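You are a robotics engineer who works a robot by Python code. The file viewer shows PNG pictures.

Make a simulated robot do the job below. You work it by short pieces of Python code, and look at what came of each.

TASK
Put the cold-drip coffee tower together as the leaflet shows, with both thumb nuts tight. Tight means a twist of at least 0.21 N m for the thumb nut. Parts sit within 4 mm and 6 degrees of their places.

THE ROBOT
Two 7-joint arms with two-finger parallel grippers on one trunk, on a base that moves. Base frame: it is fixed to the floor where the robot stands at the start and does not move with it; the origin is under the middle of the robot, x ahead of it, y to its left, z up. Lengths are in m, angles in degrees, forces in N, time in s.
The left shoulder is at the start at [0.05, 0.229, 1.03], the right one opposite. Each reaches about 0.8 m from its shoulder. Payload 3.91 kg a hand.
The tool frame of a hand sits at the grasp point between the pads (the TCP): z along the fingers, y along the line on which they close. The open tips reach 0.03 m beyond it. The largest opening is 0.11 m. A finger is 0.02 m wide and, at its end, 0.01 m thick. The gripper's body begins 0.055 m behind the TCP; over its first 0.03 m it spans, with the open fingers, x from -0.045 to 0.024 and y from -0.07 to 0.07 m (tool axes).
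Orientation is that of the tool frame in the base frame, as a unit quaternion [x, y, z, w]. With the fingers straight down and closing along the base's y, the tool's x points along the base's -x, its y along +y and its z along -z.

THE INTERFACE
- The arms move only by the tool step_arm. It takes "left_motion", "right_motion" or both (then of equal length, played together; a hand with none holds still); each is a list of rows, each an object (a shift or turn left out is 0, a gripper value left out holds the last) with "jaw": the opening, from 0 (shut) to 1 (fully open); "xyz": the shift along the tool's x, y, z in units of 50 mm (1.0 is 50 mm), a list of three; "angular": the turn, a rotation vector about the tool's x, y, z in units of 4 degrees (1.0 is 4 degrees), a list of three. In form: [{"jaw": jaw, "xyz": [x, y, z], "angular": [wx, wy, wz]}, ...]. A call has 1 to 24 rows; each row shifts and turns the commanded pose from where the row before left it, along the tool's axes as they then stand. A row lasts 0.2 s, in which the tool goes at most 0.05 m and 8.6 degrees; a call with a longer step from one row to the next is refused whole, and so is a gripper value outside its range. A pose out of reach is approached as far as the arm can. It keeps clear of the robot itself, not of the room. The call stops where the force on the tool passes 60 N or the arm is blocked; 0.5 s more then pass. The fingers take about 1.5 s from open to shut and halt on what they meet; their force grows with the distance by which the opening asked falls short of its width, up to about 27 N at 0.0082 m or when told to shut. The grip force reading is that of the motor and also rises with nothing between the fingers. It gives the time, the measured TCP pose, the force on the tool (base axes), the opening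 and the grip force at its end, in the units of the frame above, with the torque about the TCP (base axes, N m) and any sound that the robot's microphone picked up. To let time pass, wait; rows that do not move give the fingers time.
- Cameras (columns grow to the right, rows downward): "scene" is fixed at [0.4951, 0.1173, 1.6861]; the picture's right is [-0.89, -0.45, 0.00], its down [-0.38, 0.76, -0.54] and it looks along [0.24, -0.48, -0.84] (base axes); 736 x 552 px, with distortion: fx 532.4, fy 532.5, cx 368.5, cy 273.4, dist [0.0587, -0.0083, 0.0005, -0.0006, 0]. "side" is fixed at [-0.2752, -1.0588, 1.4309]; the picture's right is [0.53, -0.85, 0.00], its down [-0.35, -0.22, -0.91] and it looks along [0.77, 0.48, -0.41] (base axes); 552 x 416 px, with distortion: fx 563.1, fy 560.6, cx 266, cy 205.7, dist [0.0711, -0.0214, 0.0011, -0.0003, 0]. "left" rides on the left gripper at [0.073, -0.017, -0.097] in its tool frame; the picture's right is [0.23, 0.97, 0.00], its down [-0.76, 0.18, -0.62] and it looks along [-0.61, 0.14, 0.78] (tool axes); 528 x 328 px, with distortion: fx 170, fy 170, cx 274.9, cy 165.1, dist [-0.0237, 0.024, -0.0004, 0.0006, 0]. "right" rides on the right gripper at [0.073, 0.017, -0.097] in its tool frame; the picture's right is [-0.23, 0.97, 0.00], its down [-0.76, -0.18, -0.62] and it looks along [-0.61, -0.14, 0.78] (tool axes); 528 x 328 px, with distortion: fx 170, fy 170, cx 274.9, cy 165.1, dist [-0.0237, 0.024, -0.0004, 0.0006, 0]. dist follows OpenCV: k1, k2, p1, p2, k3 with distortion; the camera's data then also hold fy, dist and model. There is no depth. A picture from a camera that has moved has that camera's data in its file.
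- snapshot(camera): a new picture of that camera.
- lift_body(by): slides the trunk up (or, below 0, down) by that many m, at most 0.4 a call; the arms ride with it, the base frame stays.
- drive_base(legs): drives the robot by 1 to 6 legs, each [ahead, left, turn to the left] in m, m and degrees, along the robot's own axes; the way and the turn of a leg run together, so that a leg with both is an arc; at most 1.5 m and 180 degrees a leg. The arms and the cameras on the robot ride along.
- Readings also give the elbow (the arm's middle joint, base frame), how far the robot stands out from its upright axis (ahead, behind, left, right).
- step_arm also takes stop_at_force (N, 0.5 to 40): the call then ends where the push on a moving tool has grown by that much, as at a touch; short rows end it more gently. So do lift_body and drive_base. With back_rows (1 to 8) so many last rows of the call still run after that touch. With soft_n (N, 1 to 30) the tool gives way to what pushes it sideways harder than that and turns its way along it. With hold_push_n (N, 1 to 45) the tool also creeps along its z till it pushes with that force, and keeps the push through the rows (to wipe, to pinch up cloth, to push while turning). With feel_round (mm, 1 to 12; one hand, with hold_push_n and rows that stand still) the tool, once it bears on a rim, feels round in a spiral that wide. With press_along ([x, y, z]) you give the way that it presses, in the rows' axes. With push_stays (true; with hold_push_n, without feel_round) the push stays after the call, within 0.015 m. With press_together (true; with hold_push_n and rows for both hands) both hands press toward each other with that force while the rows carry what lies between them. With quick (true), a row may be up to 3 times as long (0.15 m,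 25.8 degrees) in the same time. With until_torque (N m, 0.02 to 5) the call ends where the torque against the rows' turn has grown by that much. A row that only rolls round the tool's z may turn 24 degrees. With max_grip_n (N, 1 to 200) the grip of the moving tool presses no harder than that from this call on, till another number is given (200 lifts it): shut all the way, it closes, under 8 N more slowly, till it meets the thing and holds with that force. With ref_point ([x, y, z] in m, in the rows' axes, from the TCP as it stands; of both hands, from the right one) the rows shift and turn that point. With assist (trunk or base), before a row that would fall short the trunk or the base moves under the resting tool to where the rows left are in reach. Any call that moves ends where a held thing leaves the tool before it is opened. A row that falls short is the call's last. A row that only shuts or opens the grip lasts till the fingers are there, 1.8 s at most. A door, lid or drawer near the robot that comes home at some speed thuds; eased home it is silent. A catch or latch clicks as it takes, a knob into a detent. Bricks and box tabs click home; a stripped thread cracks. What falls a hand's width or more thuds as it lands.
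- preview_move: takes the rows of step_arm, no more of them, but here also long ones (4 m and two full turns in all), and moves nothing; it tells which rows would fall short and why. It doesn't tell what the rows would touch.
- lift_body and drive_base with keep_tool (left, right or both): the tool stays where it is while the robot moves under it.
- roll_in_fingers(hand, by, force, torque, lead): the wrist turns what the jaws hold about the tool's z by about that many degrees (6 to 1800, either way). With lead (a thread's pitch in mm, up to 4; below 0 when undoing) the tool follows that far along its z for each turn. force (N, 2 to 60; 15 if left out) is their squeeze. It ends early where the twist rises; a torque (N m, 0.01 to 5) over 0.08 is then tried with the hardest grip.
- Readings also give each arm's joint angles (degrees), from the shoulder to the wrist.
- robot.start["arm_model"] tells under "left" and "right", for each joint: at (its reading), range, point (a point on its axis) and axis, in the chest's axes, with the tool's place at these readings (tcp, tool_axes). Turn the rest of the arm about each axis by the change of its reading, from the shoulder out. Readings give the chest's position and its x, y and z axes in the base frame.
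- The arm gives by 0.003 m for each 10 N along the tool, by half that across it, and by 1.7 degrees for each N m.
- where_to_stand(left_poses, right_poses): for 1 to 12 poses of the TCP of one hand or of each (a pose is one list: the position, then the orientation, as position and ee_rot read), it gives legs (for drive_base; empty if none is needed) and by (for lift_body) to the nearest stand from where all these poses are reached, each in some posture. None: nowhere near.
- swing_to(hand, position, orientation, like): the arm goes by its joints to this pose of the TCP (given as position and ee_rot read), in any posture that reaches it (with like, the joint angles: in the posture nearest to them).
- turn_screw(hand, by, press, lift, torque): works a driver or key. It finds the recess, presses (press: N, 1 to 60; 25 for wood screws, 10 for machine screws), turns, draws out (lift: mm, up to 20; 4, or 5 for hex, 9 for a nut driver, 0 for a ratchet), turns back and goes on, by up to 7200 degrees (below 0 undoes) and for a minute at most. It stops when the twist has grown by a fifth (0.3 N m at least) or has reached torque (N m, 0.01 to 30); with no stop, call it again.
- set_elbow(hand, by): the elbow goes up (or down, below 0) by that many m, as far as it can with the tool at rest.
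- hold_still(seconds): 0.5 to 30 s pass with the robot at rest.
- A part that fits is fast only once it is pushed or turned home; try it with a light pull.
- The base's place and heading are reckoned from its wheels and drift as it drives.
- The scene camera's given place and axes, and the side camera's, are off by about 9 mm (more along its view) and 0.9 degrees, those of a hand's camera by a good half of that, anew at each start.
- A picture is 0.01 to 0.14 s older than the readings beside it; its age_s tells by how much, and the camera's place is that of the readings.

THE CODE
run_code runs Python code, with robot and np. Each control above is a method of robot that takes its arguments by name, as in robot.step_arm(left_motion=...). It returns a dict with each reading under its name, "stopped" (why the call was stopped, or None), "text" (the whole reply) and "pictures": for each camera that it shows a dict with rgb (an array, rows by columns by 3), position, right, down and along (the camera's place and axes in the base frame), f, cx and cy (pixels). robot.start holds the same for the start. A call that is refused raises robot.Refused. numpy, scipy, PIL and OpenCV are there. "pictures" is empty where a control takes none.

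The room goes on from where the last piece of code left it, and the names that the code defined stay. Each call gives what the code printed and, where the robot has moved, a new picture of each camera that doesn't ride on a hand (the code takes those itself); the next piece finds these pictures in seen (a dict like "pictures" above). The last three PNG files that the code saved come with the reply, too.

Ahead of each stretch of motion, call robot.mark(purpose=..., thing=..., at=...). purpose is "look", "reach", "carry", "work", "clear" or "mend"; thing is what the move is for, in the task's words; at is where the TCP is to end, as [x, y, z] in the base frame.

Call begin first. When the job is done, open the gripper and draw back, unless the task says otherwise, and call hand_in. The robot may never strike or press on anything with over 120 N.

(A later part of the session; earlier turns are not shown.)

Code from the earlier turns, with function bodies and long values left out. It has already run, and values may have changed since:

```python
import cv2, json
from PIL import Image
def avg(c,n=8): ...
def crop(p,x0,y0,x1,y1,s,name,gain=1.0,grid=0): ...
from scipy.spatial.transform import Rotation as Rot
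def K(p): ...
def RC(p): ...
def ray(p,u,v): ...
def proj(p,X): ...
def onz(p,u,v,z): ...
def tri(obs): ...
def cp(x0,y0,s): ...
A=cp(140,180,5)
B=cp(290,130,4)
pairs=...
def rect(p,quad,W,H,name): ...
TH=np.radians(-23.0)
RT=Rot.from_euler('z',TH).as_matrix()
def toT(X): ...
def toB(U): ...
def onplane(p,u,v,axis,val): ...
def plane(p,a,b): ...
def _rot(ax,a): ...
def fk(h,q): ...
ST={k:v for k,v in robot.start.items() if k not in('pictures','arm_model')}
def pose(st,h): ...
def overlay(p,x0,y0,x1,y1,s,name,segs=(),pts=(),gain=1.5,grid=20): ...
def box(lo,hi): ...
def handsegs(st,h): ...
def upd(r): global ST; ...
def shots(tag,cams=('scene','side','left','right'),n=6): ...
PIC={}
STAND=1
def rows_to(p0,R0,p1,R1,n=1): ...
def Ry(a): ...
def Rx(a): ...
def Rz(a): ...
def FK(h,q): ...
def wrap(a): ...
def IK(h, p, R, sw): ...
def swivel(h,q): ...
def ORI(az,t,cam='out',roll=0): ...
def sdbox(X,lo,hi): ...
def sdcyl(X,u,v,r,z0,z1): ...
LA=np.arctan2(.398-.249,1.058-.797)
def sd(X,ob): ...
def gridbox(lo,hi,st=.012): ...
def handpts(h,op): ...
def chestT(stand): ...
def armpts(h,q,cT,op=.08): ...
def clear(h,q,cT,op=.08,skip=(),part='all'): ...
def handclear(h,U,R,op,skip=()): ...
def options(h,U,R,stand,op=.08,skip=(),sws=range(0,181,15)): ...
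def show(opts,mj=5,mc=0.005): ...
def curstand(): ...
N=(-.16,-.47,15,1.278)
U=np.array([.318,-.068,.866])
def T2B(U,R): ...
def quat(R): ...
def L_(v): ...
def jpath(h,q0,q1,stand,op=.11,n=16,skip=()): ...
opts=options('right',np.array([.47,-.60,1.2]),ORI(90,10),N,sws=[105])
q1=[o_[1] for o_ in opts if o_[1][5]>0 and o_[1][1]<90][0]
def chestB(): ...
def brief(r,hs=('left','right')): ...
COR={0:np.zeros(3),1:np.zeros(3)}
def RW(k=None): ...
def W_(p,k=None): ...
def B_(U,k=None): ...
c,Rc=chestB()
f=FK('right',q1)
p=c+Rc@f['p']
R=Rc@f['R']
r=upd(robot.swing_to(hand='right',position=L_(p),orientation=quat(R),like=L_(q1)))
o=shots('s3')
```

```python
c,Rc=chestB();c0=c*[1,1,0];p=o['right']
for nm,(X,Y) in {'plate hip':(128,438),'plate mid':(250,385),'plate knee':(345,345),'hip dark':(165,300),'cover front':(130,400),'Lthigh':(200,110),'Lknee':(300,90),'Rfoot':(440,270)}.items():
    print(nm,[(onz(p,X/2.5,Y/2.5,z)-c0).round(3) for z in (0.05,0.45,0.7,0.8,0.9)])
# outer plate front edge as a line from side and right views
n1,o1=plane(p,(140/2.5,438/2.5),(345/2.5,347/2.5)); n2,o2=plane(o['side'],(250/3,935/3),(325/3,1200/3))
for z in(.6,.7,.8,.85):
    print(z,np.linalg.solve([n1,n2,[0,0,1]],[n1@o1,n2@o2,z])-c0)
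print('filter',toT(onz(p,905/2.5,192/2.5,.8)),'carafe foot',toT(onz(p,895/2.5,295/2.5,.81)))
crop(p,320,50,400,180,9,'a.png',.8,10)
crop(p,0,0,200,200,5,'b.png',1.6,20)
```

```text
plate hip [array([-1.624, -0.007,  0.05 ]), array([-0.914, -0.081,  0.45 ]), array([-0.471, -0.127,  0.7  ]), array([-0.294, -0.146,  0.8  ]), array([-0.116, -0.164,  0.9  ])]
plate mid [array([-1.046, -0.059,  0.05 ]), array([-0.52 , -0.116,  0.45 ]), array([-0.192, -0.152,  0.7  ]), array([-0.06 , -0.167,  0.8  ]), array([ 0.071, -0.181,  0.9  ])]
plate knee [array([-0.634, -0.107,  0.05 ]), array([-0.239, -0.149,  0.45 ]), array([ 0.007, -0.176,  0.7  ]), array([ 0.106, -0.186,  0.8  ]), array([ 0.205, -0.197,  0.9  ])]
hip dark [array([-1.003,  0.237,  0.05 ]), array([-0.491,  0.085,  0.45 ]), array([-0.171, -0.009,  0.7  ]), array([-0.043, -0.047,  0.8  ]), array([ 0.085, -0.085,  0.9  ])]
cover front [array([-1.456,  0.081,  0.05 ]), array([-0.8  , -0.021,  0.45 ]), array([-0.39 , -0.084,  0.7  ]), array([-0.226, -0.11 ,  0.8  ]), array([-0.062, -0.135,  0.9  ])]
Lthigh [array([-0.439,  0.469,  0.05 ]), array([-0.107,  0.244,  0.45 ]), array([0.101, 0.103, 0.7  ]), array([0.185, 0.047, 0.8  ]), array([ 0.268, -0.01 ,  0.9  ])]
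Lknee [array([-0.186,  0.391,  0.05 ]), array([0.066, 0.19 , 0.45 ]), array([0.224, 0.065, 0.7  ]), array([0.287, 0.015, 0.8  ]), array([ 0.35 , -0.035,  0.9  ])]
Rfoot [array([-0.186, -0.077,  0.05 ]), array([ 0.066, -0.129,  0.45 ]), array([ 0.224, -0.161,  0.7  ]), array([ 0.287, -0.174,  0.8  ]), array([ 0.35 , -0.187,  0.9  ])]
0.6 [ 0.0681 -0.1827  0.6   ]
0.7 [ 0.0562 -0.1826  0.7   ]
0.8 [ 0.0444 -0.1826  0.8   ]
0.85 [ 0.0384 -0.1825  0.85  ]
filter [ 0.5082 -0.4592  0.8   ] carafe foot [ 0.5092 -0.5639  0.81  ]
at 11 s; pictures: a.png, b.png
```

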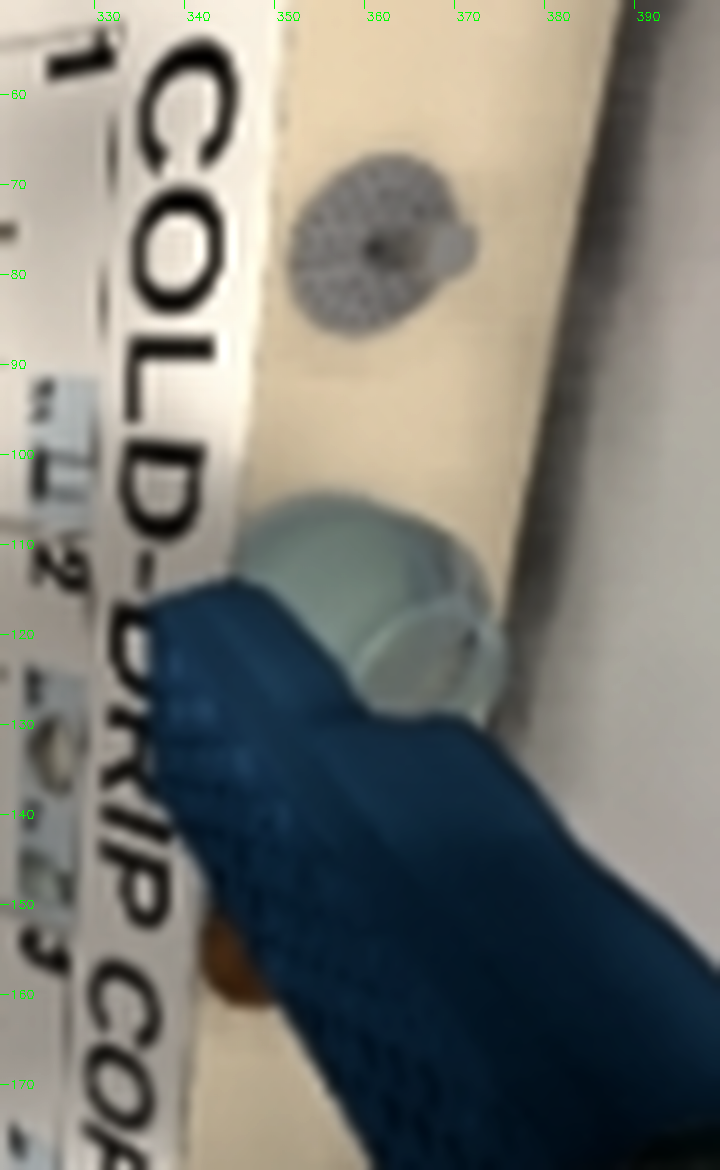

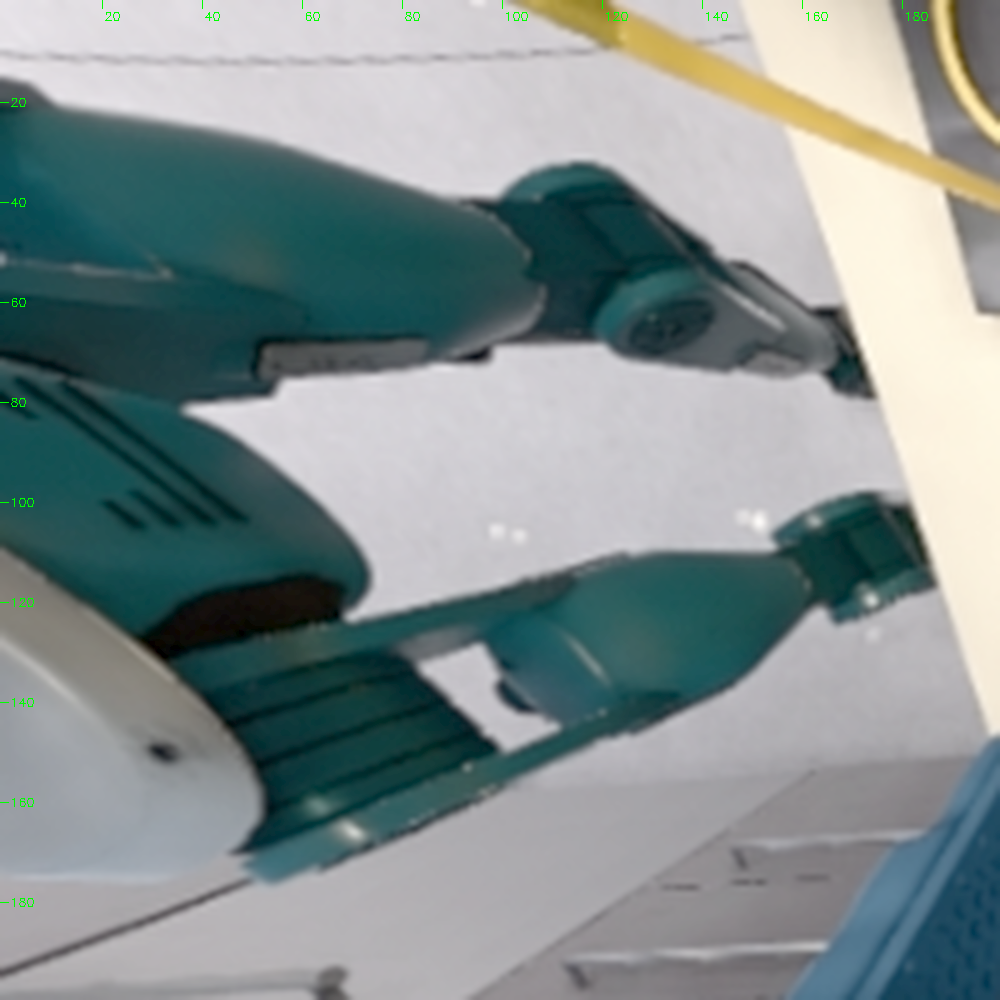

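```python
def curstand():
    c=W_(ST['chest position']);a=RW()@np.array(ST['chest axes'])[0];return (c[0],c[1],np.degrees(np.arctan2(a[1],a[0])),c[2])
def drive_to(u,v,psi,**kw):
    global STAND
    s=curstand();d=np.array([u-s[0],v-s[1],0]);dpsi=psi-s[2];l=Rz(-np.radians(s[2]+dpsi/2))@d
    if abs(dpsi)>.5: l*=np.radians(dpsi/2)/np.sin(np.radians(dpsi/2))
    r=upd(robot.drive_base(legs=[[round(float(l[0]),4),round(float(l[1]),4),round(float(dpsi),2)]],**kw))
    COR[STAND+1]=COR[STAND].copy();STAND+=1;print('stand',STAND,np.round(curstand(),4));return r
robot.mark(purpose='reach',thing='carafe',at=L_(B_([.47,-.60,1.2])))
r=drive_to(-.16,-.47,15);brief(r)
o=shots('s4')
crop(o['right'],0,0,528,328,2.5,'a.png',1.2,40);crop(o['left'],0,0,528,328,2.5,'b.png',1.2,40)
```

```text
stand 2 [-0.2169 -0.4607 17.4912  1.2756]
t 16.9 stopped: stopped in leg 1: the robot was blocked (the scanner: something stands in the base's way); the commanded pose is now the measured one
  left T [ 0.2236 -0.3229  1.3054] z [ 0.  0. -1.] x [-0.954 -0.301  0.   ] F [0.4, 0.2, -0.3] M [0.03, 0.0, 0.01] w 0.1102 g 0.0 q [110.7, 8.0, -78.5, 71.2, -74.2, 109.6, -112.0] sw 91
  right T [ 0.4197 -0.5638  1.1993] z [-0.01   0.178 -0.984] x [-0.044  0.983  0.179] F [0.3, -0.3, -0.7] M [0.04, 0.01, 0.01] w 0.1099 g 0.0 q [111.7, 40.6, -108.3, 64.9, -65.5, 87.4, -52.9] sw 102
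  > stops so far: 1
  > stopped in leg 1: the robot was blocked (the scanner: something stands in the base's way); the commanded pose is now the measured one
at 17 s; pictures: scene, side, a.png, b.png
```

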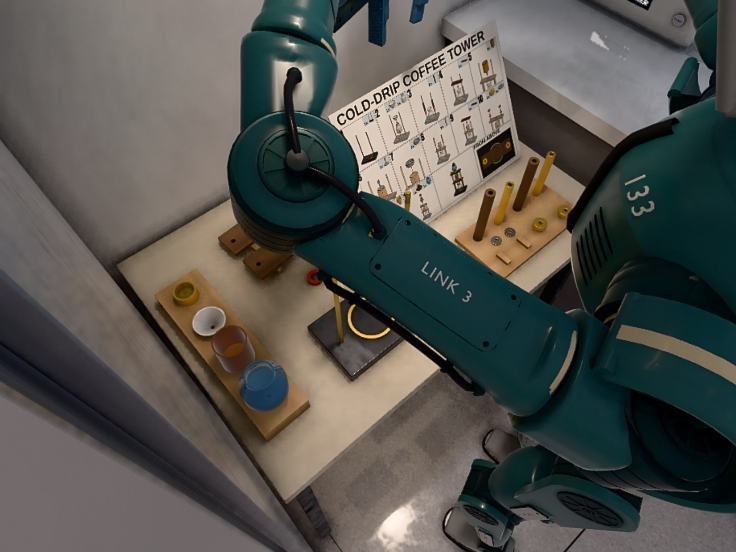

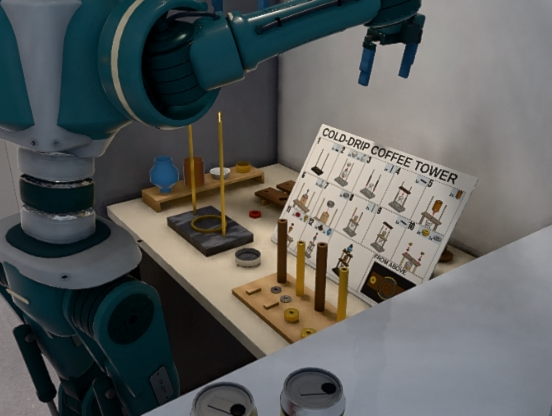

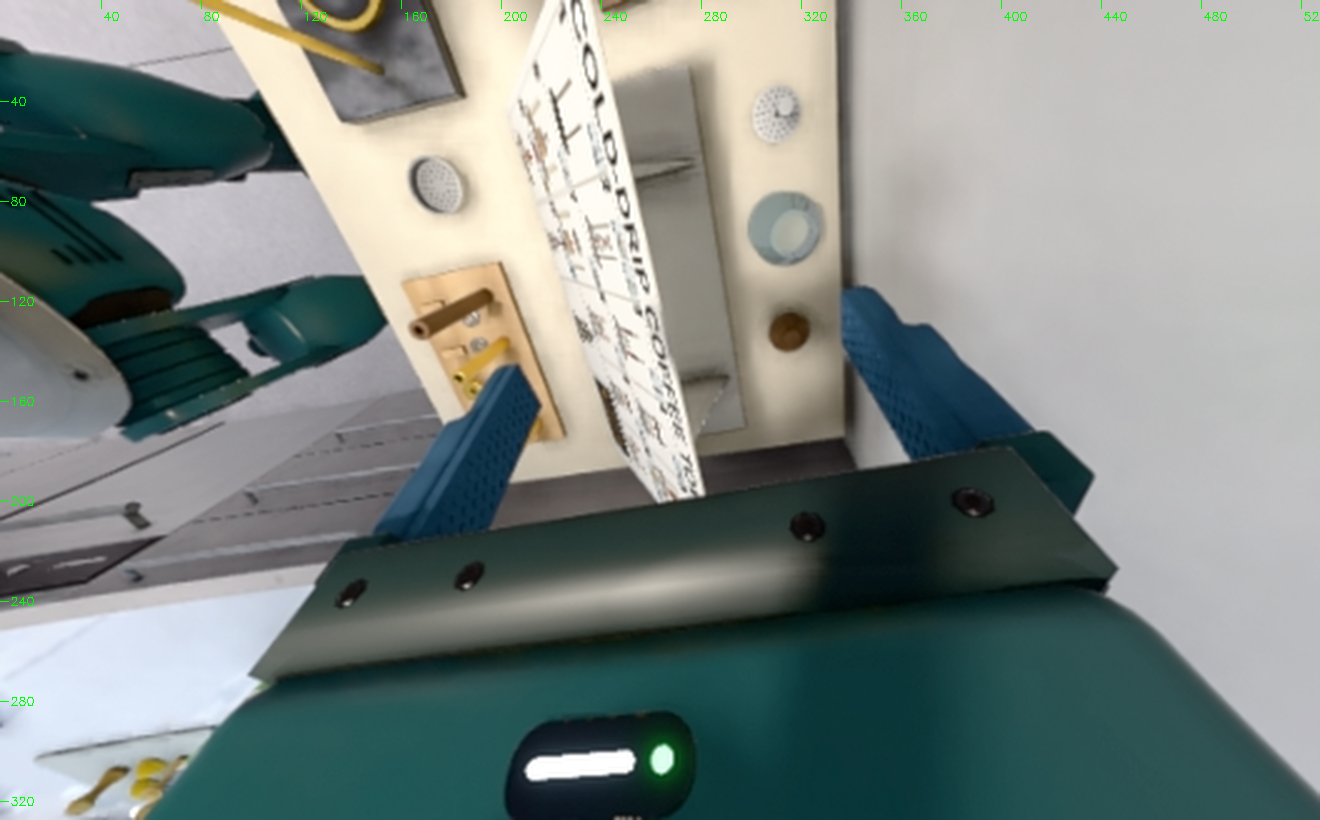

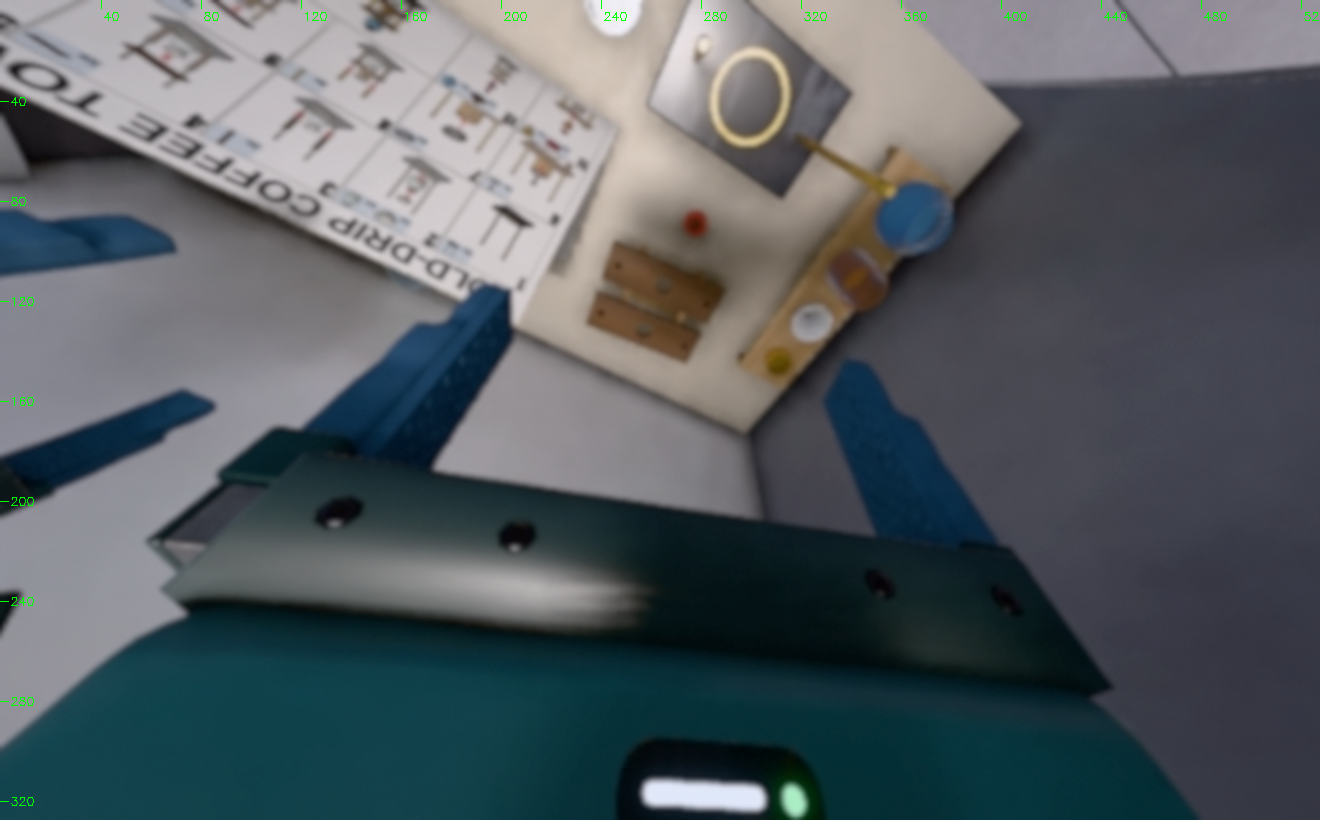

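```python
def wts(h,U,R):
    r=robot.where_to_stand(**{h+'_poses':[L_(B_(U))+quat(RW().T@R)]})
    legs=r.get('legs');
    if legs is None or isinstance(legs,str): return r['text']
    s=np.array(curstand())
    for l in legs:
        s[:2]+=(Rz(np.radians(s[2]+l[2]/2))@[l[0],l[1],0])[:2];s[2]+=l[2]
    return s.round(3),legs,r.get('by')
for u in (.46,.51,.55,.58,.62,.7,.8):
    print(u,wts('right',[u,-.58,.905],ORI(90,0)))
for u in (.38,.44,.51,.55):
    print(u,wts('left',[u,-.28,.84],ORI(-90,0)))
crop(o['right'],280,20,350,150,9,'a.png',.9,10)
crop(o['scene'],420,400,660,552,5,'b.png',1.8,20)
```

```text
0.46 (array([-0.217, -0.461, 47.491,  1.276]), [[0.0, 0.0, 30.0]], -0.2)
0.51 (array([-0.217, -0.461, 47.491,  1.276]), [[0.0, 0.0, 30.0]], -0.2)
0.55 (array([-0.217, -0.461, 47.491,  1.276]), [[0.0, 0.0, 30.0]], -0.2)
0.58 (array([-0.217, -0.461, 77.491,  1.276]), [[0.0, 0.0, 60.0]], -0.2)
0.62 legs: None
by: None
0.7 legs: None
by: None
0.8 legs: None
by: None
0.38 (array([-0.145, -0.438,  2.491,  1.276]), [[0.075, 0.0, 0.0], [0.0, 0.0, -15.0]], -0.2)
0.44 (array([ -0.217,  -0.461, -42.509,   1.276]), [[0.0, 0.0, -60.0]], -0.2)
0.51 (array([ -0.217,  -0.461, -42.509,   1.276]), [[0.0, 0.0, -60.0]], -0.2)
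0.55 (array([ -0.19 ,  -0.295, -72.509,   1.276]), [[0.075, 0.15, 0.0], [0.0, 0.0, -90.0]], -0.4)
at 17 s; pictures: scene, side, a.png, b.png
```

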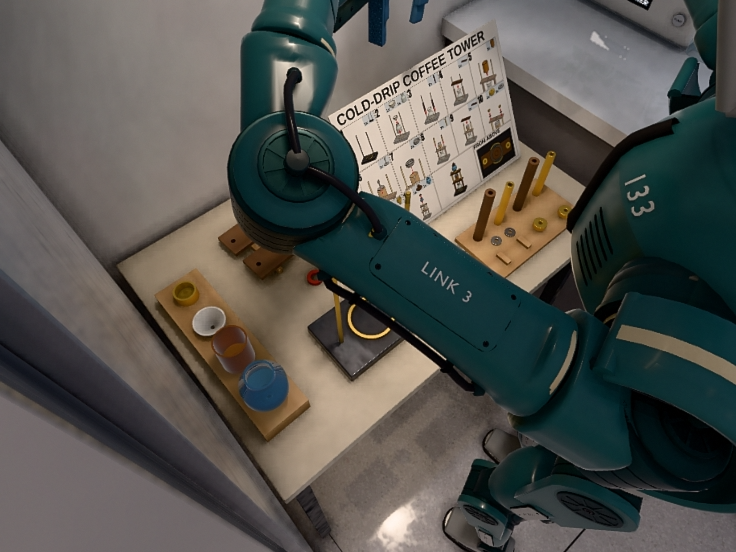

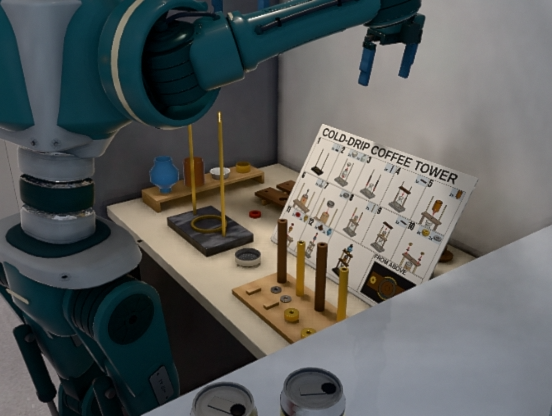

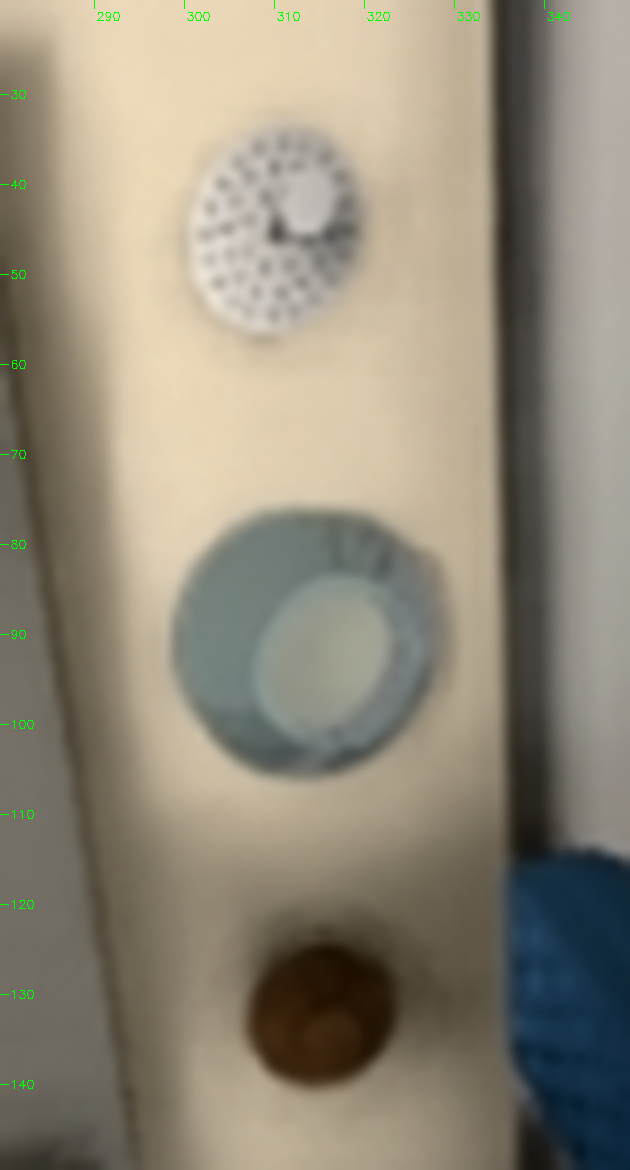

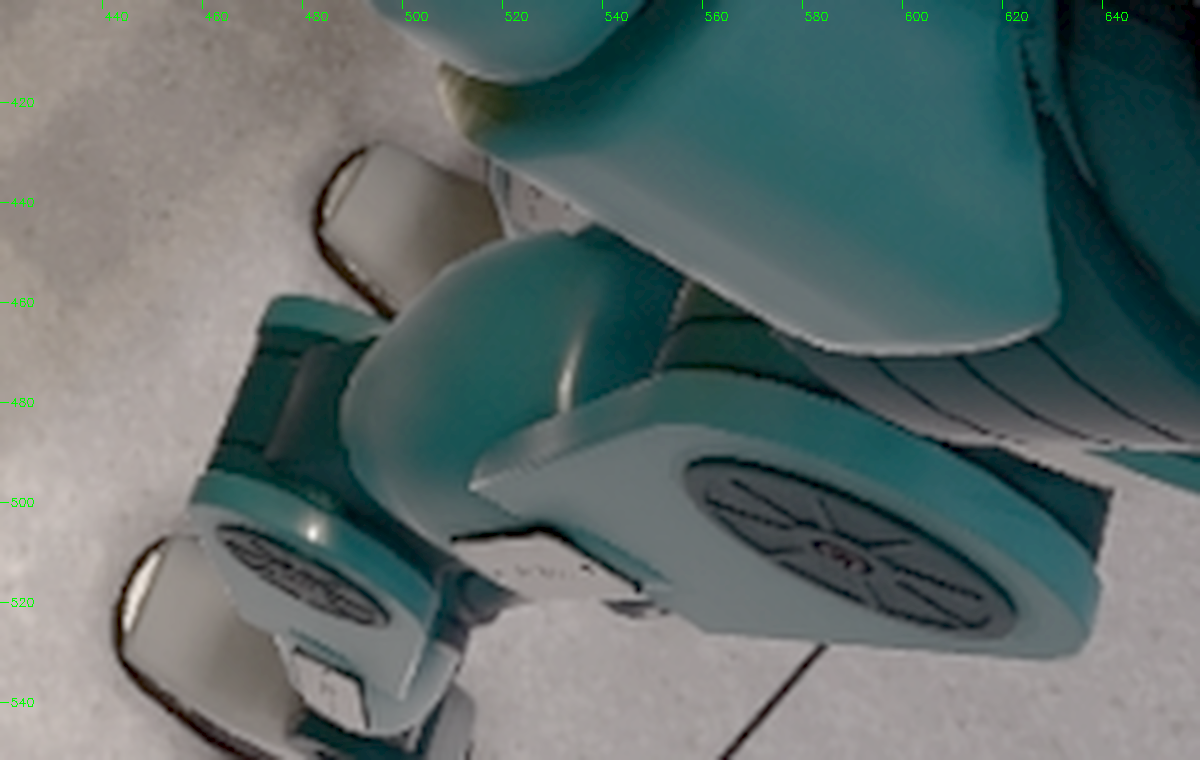

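```python
def tip_pts(w): return {(sx,sy,oi):np.array([.01*sx,sy*(w/2+.01*oi),.03]) for sx in(1,-1) for sy in(1,-1) for oi in(0,1)}
for h,nm in(('right','a.png'),('left','b.png')):
    p=PIC['s4_'+h];pp,R=pose(p['st'],h)
    print(h,R.T@(p['position']-pp),(RC(p)@R).round(4))
    sg=[]
    for sy in(1,-1): sg+=[s_*[1,sy,1]@R.T+pp for s_ in box((-.01,.055,-.0),(.01,.065,.03))]
    overlay(p,160,100,390,200,6,nm,sg,[pp],2.2,20)
```

```text
right [ 0.0734  0.0162 -0.0967] [[-0.2262  0.9741 -0.0013]
 [-0.761  -0.1776 -0.6239]
 [-0.608  -0.1401  0.7815]]
left [ 0.072  -0.0164 -0.0973] [[ 0.2274  0.9738  0.0009]
 [-0.7616  0.1784 -0.623 ]
 [-0.6068  0.141   0.7822]]
at 17 s; pictures: a.png, b.png
```

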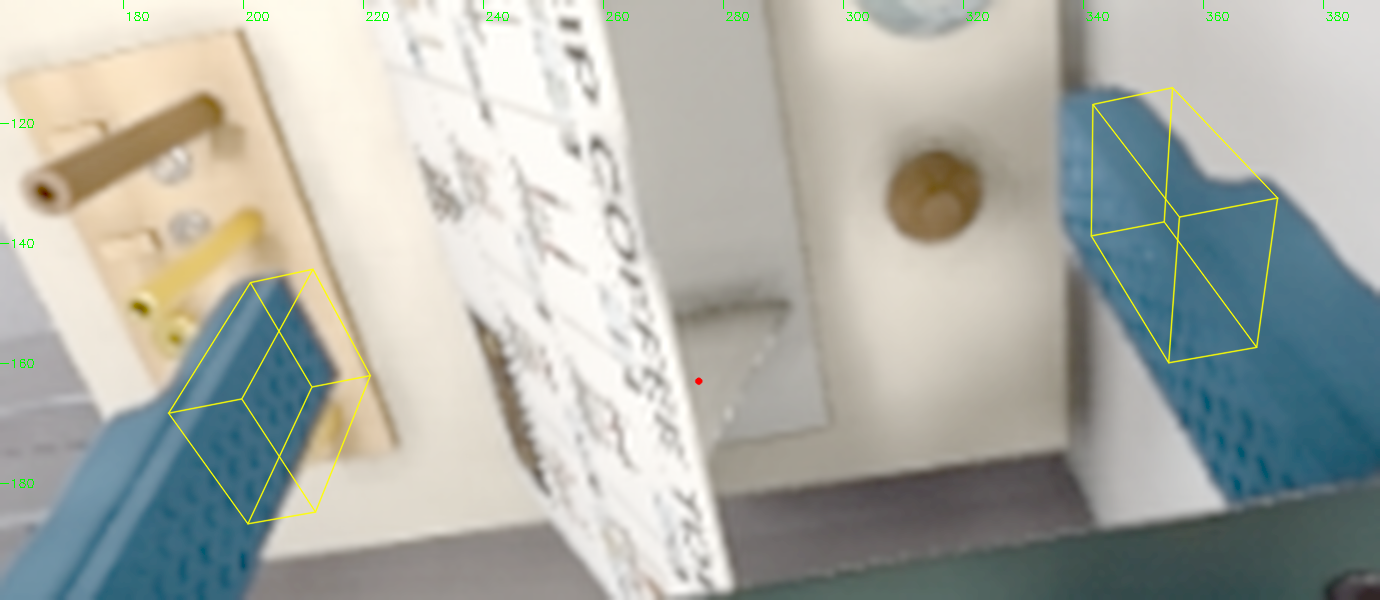

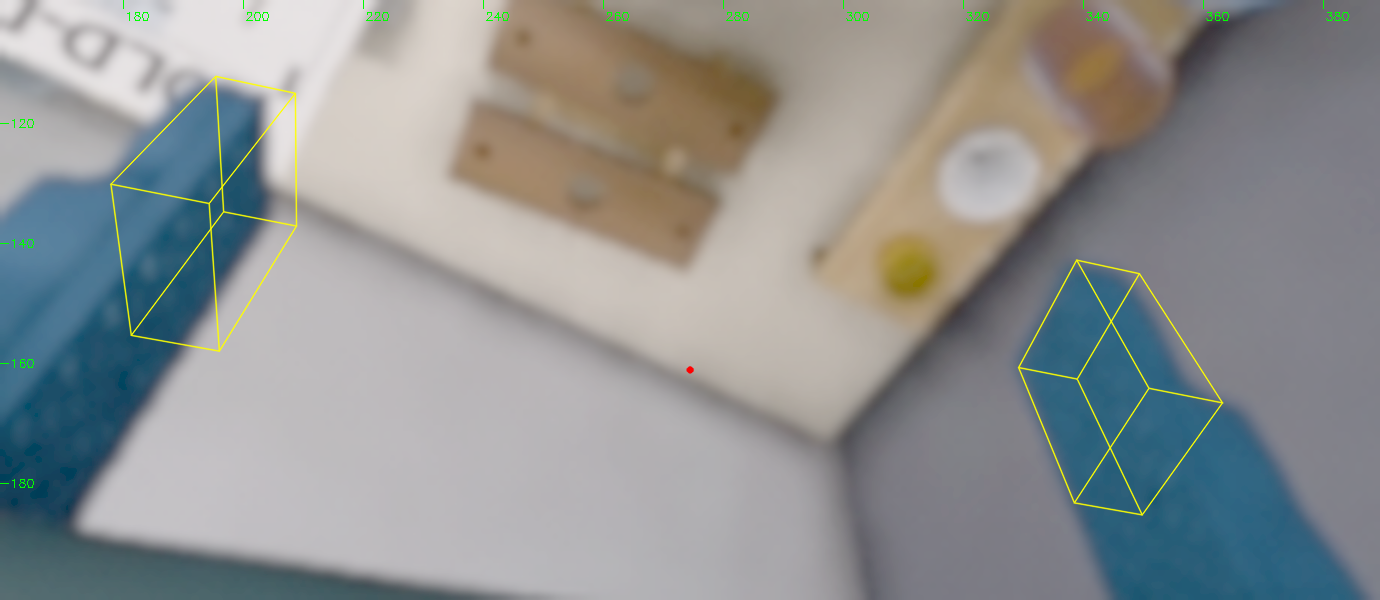

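```python
for k,p in PIC.items():
    if p['cam'] in('left','right'):
        pp,R=pose(p['st'],p['cam']);print(k,R.T@(p['position']-pp),(RC(p)@R)[2])
def ortho(R): U,_,V=np.linalg.svd(R);return U@V
NOM={}
for h,s in(('right',1),('left',-1)):
    t=np.array([.073,.017*s,-.097]);Ms=[RC(p)@pose(p['st'],h)[1] for p in PIC.values() if p['cam']==h];NOM[h]=(t,ortho(np.mean(Ms,0)))
CAL={c:np.zeros(6) for c in('scene','side','left','right')}
def cam(p,cal=None,cor=None):
    # corrected camera in the table frame
    c=(cal or CAL)[p['cam']];R=ortho(RC(p));pos=np.array(p['position'],float)
    pos=pos+R.T@c[:3];R=Rot.from_rotvec(c[3:]).as_matrix().T@R
    if p['cam'] in('scene','side'): pos=toT(pos);R=R@RT
    else:
        k=(cor or COR)[p['stand']];pos=(toT(pos)-[.15,-.3,0])@Rz(k[2]).T+[.15+k[0],-.3+k[1],0];R=R@RT@Rz(k[2]).T
    q=dict(p);q['position']=pos;q['right'],q['down'],q['along']=R;return q
def fproj(p,X):
    c=(np.atleast_2d(X)-p['position'])@RC(p).T;x=c[:,0]/c[:,2];y=c[:,1]/c[:,2];k1,k2,p1,p2,k3=p['dist'];r2=x*x+y*y;f=1+r2*(k1+r2*(k2+r2*k3))
    return np.stack([p['f']*(x*f+2*p1*x*y+p2*(r2+2*x*x))+p['cx'],p['fy']*(y*f+p1*(r2+2*y*y)+2*p2*x*y)+p['cy']],1)
def patch(p,X,r,res,Rp=np.eye(3)):
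    n=int(round(r/res));g=np.arange(-n,n+1)*res;G=np.stack(np.meshgrid(g,g),-1).reshape(-1,2);Y=X+G@Rp[:,:2].T
    uv=fproj(p,Y).astype(np.float32).reshape(2*n+1,2*n+1,2)
    return cv2.remap(p['rgb'].astype(np.float32),uv[...,0],uv[...,1],cv2.INTER_CUBIC)
def match(pref,Xr,p,X,r,search=.012,Rp=np.eye(3)):
    res=r/24;px=np.linalg.norm(X-p['position'])/p['f'];pr=np.linalg.norm(Xr-pref['position'])/pref['f']
    sb=(1.1 if p['cam']=='left' else .6)*px;sa=(1.1 if pref['cam']=='left' else .6)*pr
    T=patch(pref,Xr,r*1.5,res,Rp);I=patch(p,X,r+search,res,Rp)
    if sb>sa: T=cv2.GaussianBlur(T,(0,0),np.sqrt(sb*sb-sa*sa)/res+.01)
    else: I=cv2.GaussianBlur(I,(0,0),np.sqrt(sa*sa-sb*sb)/res+.01)
    T=T[12:-12,12:-12];g=np.arange(-24,25);m=((g[:,None]**2+g[None]**2)<=24.5**2).astype(np.float32)
    M=np.nan_to_num(cv2.matchTemplate(I,T,cv2.TM_CCOEFF_NORMED,mask=m),nan=-1,posinf=-1,neginf=-1)
    j,i=np.unravel_index(M.argmax(),M.shape)
    if not(0<i<M.shape[1]-1 and 0<j<M.shape[0]-1): return None,0
    sub=lambda a,b,c:.5*(a-c)/(a-2*b+c-1e-9)
    d=(np.array([i+sub(*M[j,i-1:i+2]),j+sub(*M[j-1:j+2,i])])-(M.shape[0]-1)/2)*res
    return fproj(p,X+Rp[:,:2]@d)[0],float(M[j,i])
S0,D0=cam(PIC['s0_scene']),cam(PIC['s0_side'])
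RL=Ry(LA)@np.array([[0,0,1],[1,0,0],[0,1,0.]])
FE={}
def addf(n,uv,z,r,Rp=np.eye(3)): FE[n]=dict(X=onz(S0,*uv,z),r=r,Rp=Rp,uv=np.array(uv,float))
for n,z,r in[('br1',.944,.009),('br2',.944,.009),('ye1',.922,.007),('ye2',.922,.007),('w1',.8085,.014),('w2',.8085,.014),('n1',.82,.01),('n2',.82,.01),('red',.804,.02),('funnel',.8486,.032),('valve',.852,.021)]: addf(n,pairs[n][0],z,r)
for n,uv in{'h1L':A(593,419),'h1R':A(856,215),'h2L':A(465,304),'h2R':A(729,110)}.items(): addf(n,uv,.8195,.018)
addf('ring',B(325,747),.821,.048);addf('blk1',B(855,512),.812,.02);addf('blk2',B(936,446),.812,.02);addf('filterdisc',B(133,149),.8,.027)
for n,uv in{'bdA':B(847,595),'bdB':B(661,438),'bdC':B(1171,333)}.items(): addf(n,uv,.806,.015)
for i,(a,b) in enumerate([(.07,-.46),(.07,-.62),(.06,-.77),(.15,-.46),(.15,-.54),(.15,-.63),(.15,-.71),(.15,-.79),(.23,-.46),(.23,-.55),(.23,-.63),(.23,-.71),(.23,-.79),(.278,-.47),(.278,-.58),(.278,-.68),(.278,-.77)]):
    X=np.array([.249,b,.797])+Ry(LA)@[0,0,a];FE[f'lf{i}']=dict(X=X,r=.032,Rp=RL,uv=fproj(S0,X)[0])
OB=[]
def autoobs(key,names=None,thr=.8,search=.014):
    p=cam(PIC[key]);out=[]
    for n,f in FE.items():
        if (names and n not in names) or f['uv'] is None: continue
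        if (f['X']-p['position'])@p['along']<.05: continue
        uv=fproj(p,f['X'])[0];H,W=p['rgb'].shape[:2]
        if not(5<uv[0]<W-5 and 5<uv[1]<H-5): continue
        d=p['position']-f['X']
        if abs(d@f['Rp'][:,2])/np.linalg.norm(d)<.33: continue
        s0=cam(PIC['s0_scene']);oo,dd=ray(s0,*f['uv']);Xr=oo+dd*((f['X']-oo)@f['Rp'][:,2])/(dd@f['Rp'][:,2])
        m,sc=match(s0,Xr,p,f['X'],f['r'],search,f['Rp'])
        if m is not None and sc>thr: out.append((key,n,m,sc))
    return out
for key in['s0_side','s0_right','s1_right','s2_right','s3_right','s4_right','s1_left','s2_left','s4_left']:
    ob=autoobs(key);OB+=ob;p=cam(PIC[key]);print(key,[(n,tuple((m-fproj(p,FE[n]['X'])[0]).round(1).tolist()),round(s,2)) for _,n,m,s in ob])
```

```text
s0_left [ 0.0734 -0.0177 -0.098 ] [-0.6078  0.1414  0.7814]
s0_right [ 0.0738  0.0157 -0.0971] [-0.6075 -0.1403  0.7819]
s1_left [ 0.0723 -0.0172 -0.0974] [-0.6055  0.1408  0.7833]
s1_right [ 0.0743  0.0176 -0.096 ] [-0.6079 -0.1413  0.7814]
s2_left [ 0.0726 -0.0178 -0.0979] [-0.6071  0.1406  0.7822]
s2_right [ 0.0738  0.0179 -0.0976] [-0.608  -0.1408  0.7814]
s3_left [ 0.0715 -0.0164 -0.0967] [-0.6069  0.1429  0.7818]
s3_right [ 0.0727  0.0173 -0.0974] [-0.6072 -0.1419  0.7817]
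s4_left [ 0.072  -0.0164 -0.0973] [-0.6068  0.141   0.7822]
s4_right [ 0.0734  0.0162 -0.0967] [-0.608  -0.1401  0.7815]
s0_side [('br2', (2.4, -0.9), 0.81), ('ye1', (2.2, -0.9), 0.81), ('ye2', (2.5, -0.8), 0.82), ('n1', (2.6, -0.4), 0.86), ('lf1', (0.7, -2.8), 0.98), ('lf2', (-2.4, -4.3), 0.91), ('lf3', (0.9, -2.9), 0.96), ('lf4', (1.0, -2.7), 0.95), ('lf5', (1.0, -2.4), 0.95), ('lf6', (1.1, -2.3), 0.97), ('lf7', (1.2, -2.1), 0.96), ('lf8', (1.2, -2.8), 0.93), ('lf9', (1.4, -2.6), 0.91), ('lf10', (1.4, -2.2), 0.94), ('lf11', (1.5, -2.1), 0.97), ('lf12', (1.6, -1.7), 0.99), ('lf13', (1.5, -2.7), 0.93), ('lf14', (1.7, -2.3), 0.93), ('lf15', (1.9, -2.0), 0.86), ('lf16', (2.0, -1.6), 0.95)]
s0_right [('n1', (4.5, -1.5), 0.91), ('bdB', (1.3, -2.8), 0.9)]
s1_right [('br1', (1.9, -1.1), 0.82), ('ye2', (3.4, -0.4), 0.82), ('n1', (2.2, 0.1), 0.91), ('n2', (2.6, 0.4), 0.86), ('red', (0.1, -1.8), 0.84), ('h1R', (1.1, -1.6), 0.95), ('h2R', (1.2, -1.6), 0.93), ('ring', (0.9, -1.4), 0.88), ('blk2', (1.5, -0.3), 0.84), ('bdA', (-0.2, -0.9), 0.82), ('bdB', (-0.1, -1.0), 0.9), ('bdC', (2.7, 0.3), 0.96), ('lf0', (1.9, -1.1), 0.98), ('lf1', (2.6, -0.4), 0.87), ('lf2', (2.0, -0.4), 0.95), ('lf3', (2.1, -1.5), 0.96), ('lf4', (2.4, -1.3), 0.97), ('lf10', (3.1, -1.2), 0.87)]
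s2_right [('br1', (1.2, -0.1), 0.89), ('br2', (2.8, 0.3), 0.92), ('ye1', (1.9, 0.3), 0.89), ('n1', (1.6, 1.7), 0.94), ('n2', (2.3, 2.3), 0.85), ('bdB', (-1.3, 0.4), 0.82), ('lf0', (1.7, -1.2), 0.96), ('lf1', (2.5, -0.5), 0.99), ('lf2', (3.2, -0.1), 0.97), ('lf3', (1.8, -1.7), 0.96), ('lf4', (2.1, -1.3), 0.96), ('lf5', (2.7, -1.0), 0.96), ('lf6', (3.1, -0.8), 0.96), ('lf7', (3.8, -0.3), 0.97), ('lf8', (1.8, -2.1), 0.95), ('lf9', (2.3, -1.7), 0.93), ('lf10', (2.8, -1.5), 0.96), ('lf11', (3.5, -1.2), 0.98), ('lf13', (2.1, -2.3), 0.93), ('lf14', (2.6, -1.9), 0.9), ('lf15', (3.4, -1.6), 0.88)]
s3_right [('br1', (-0.4, -4.7), 0.95), ('n1', (0.0, -3.5), 0.92), ('filterdisc', (-2.4, -4.1), 0.9), ('bdA', (2.5, -2.1), 0.88), ('bdC', (1.9, -3.0), 0.9), ('lf1', (-2.0, -5.1), 0.94), ('lf4', (-2.9, -5.8), 0.84), ('lf9', (-3.3, -7.1), 0.89), ('lf13', (-5.2, -8.2), 0.81)]
s4_right [('br1', (0.5, -3.9), 0.9), ('ye1', (0.1, -4.1), 0.86)]
s1_left [('w1', (6.2, 0.2), 0.82), ('blk1', (6.0, 0.0), 0.9), ('bdA', (5.5, -0.8), 0.94), ('bdB', (4.8, -1.4), 0.96), ('lf1', (7.2, -0.5), 0.97), ('lf4', (6.7, -1.3), 0.94), ('lf9', (9.7, -1.9), 0.92), ('lf13', (7.5, -2.6), 0.84)]
s2_left [('red', (1.1, -1.3), 0.92), ('funnel', (1.5, -2.3), 0.84), ('valve', (1.1, -2.0), 0.83), ('h1R', (2.2, -1.3), 0.98), ('ring', (2.1, -0.8), 0.88), ('bdB', (2.7, 0.6), 0.97), ('lf0', (3.8, -0.3), 0.98), ('lf1', (5.9, 0.9), 0.99), ('lf3', (4.2, -0.7), 0.98), ('lf4', (5.3, -0.1), 0.98), ('lf5', (7.6, 1.0), 0.93), ('lf6', (11.8, 3.1), 0.94), ('lf9', (6.7, -0.4), 0.94), ('lf10', (10.0, 0.4), 0.88), ('lf13', (5.0, -1.6), 0.83), ('lf14', (8.6, -0.4), 0.87)]
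s4_left [('funnel', (1.5, -1.6), 0.88), ('h1R', (2.3, -0.6), 0.98), ('h2R', (2.4, -1.0), 0.99), ('lf0', (4.1, 0.1), 0.99), ('lf1', (6.2, 1.9), 0.99), ('lf3', (4.5, -0.2), 0.98), ('lf4', (5.6, 0.5), 0.98), ('lf5', (7.7, 2.0), 0.95), ('lf8', (5.3, -0.8), 0.96), ('lf9', (6.8, 0.4), 0.96), ('lf10', (9.5, 1.6), 0.91), ('lf14', (8.5, 0.6), 0.81), ('lf15', (14.6, 3.7), 0.89)]
at 17 s; pictures: none, as the robot has not moved
```

```python
def montage(items,name,half=12,s=16,cols=4,gain=1.5):
    tiles=[]
    for p,uv,lab in items:
        x,y=int(round(uv[0])),int(round(uv[1]));a=cv2.copyMakeBorder(p['rgb'],half+40,half+40,half+40,half+40,cv2.BORDER_CONSTANT)[y+40:y+40+2*half+1,x+40:x+40+2*half+1]
        im=cv2.resize(a,None,fx=s,fy=s,interpolation=cv2.INTER_CUBIC);im=np.clip(255*(im/255.)**(1/gain),0,255).astype(np.uint8)
        X,Y=int((uv[0]-x+half+.5)*s),int((uv[1]-y+half+.5)*s)
        for a_,b_ in(((X-14,Y),(X-4,Y)),((X+4,Y),(X+14,Y)),((X,Y-14),(X,Y-4)),((X,Y+4),(X,Y+14))): cv2.line(im,a_,b_,(255,0,0),1)
        cv2.putText(im,f'{lab} {uv[0]:.1f},{uv[1]:.1f}',(3,14),0,.45,(0,255,0),1);im[-1]=255;im[:,-1]=255;tiles.append(im)
    while len(tiles)%cols: tiles.append(np.zeros_like(tiles[0]))
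    Image.fromarray(np.vstack([np.hstack(tiles[i:i+cols]) for i in range(0,len(tiles),cols)])).save(name)
FT={'right':{(1,1):(336.5,115.3),(-1,1):(336.5,137.7),(1,-1):(207,145.3),(-1,-1):(215.8,161.5)},
    'left':{(1,-1):(203.5,115.5),(-1,-1):(203.5,138),(1,1):(337.5,143),(-1,1):(329,160)}}
montage([(PIC['s2_right'],uv,str(k)) for k,uv in FT['right'].items()]+[(PIC['s1_right'],uv,str(k)) for k,uv in FT['right'].items()]+[(PIC['s1_left'],uv,str(k)) for k,uv in FT['left'].items()]+[(PIC['s0_left'],uv,str(k)) for k,uv in FT['left'].items()],'a.png',gain=1.8,half=10)
```

```text
at 17 s; pictures: a.png
```

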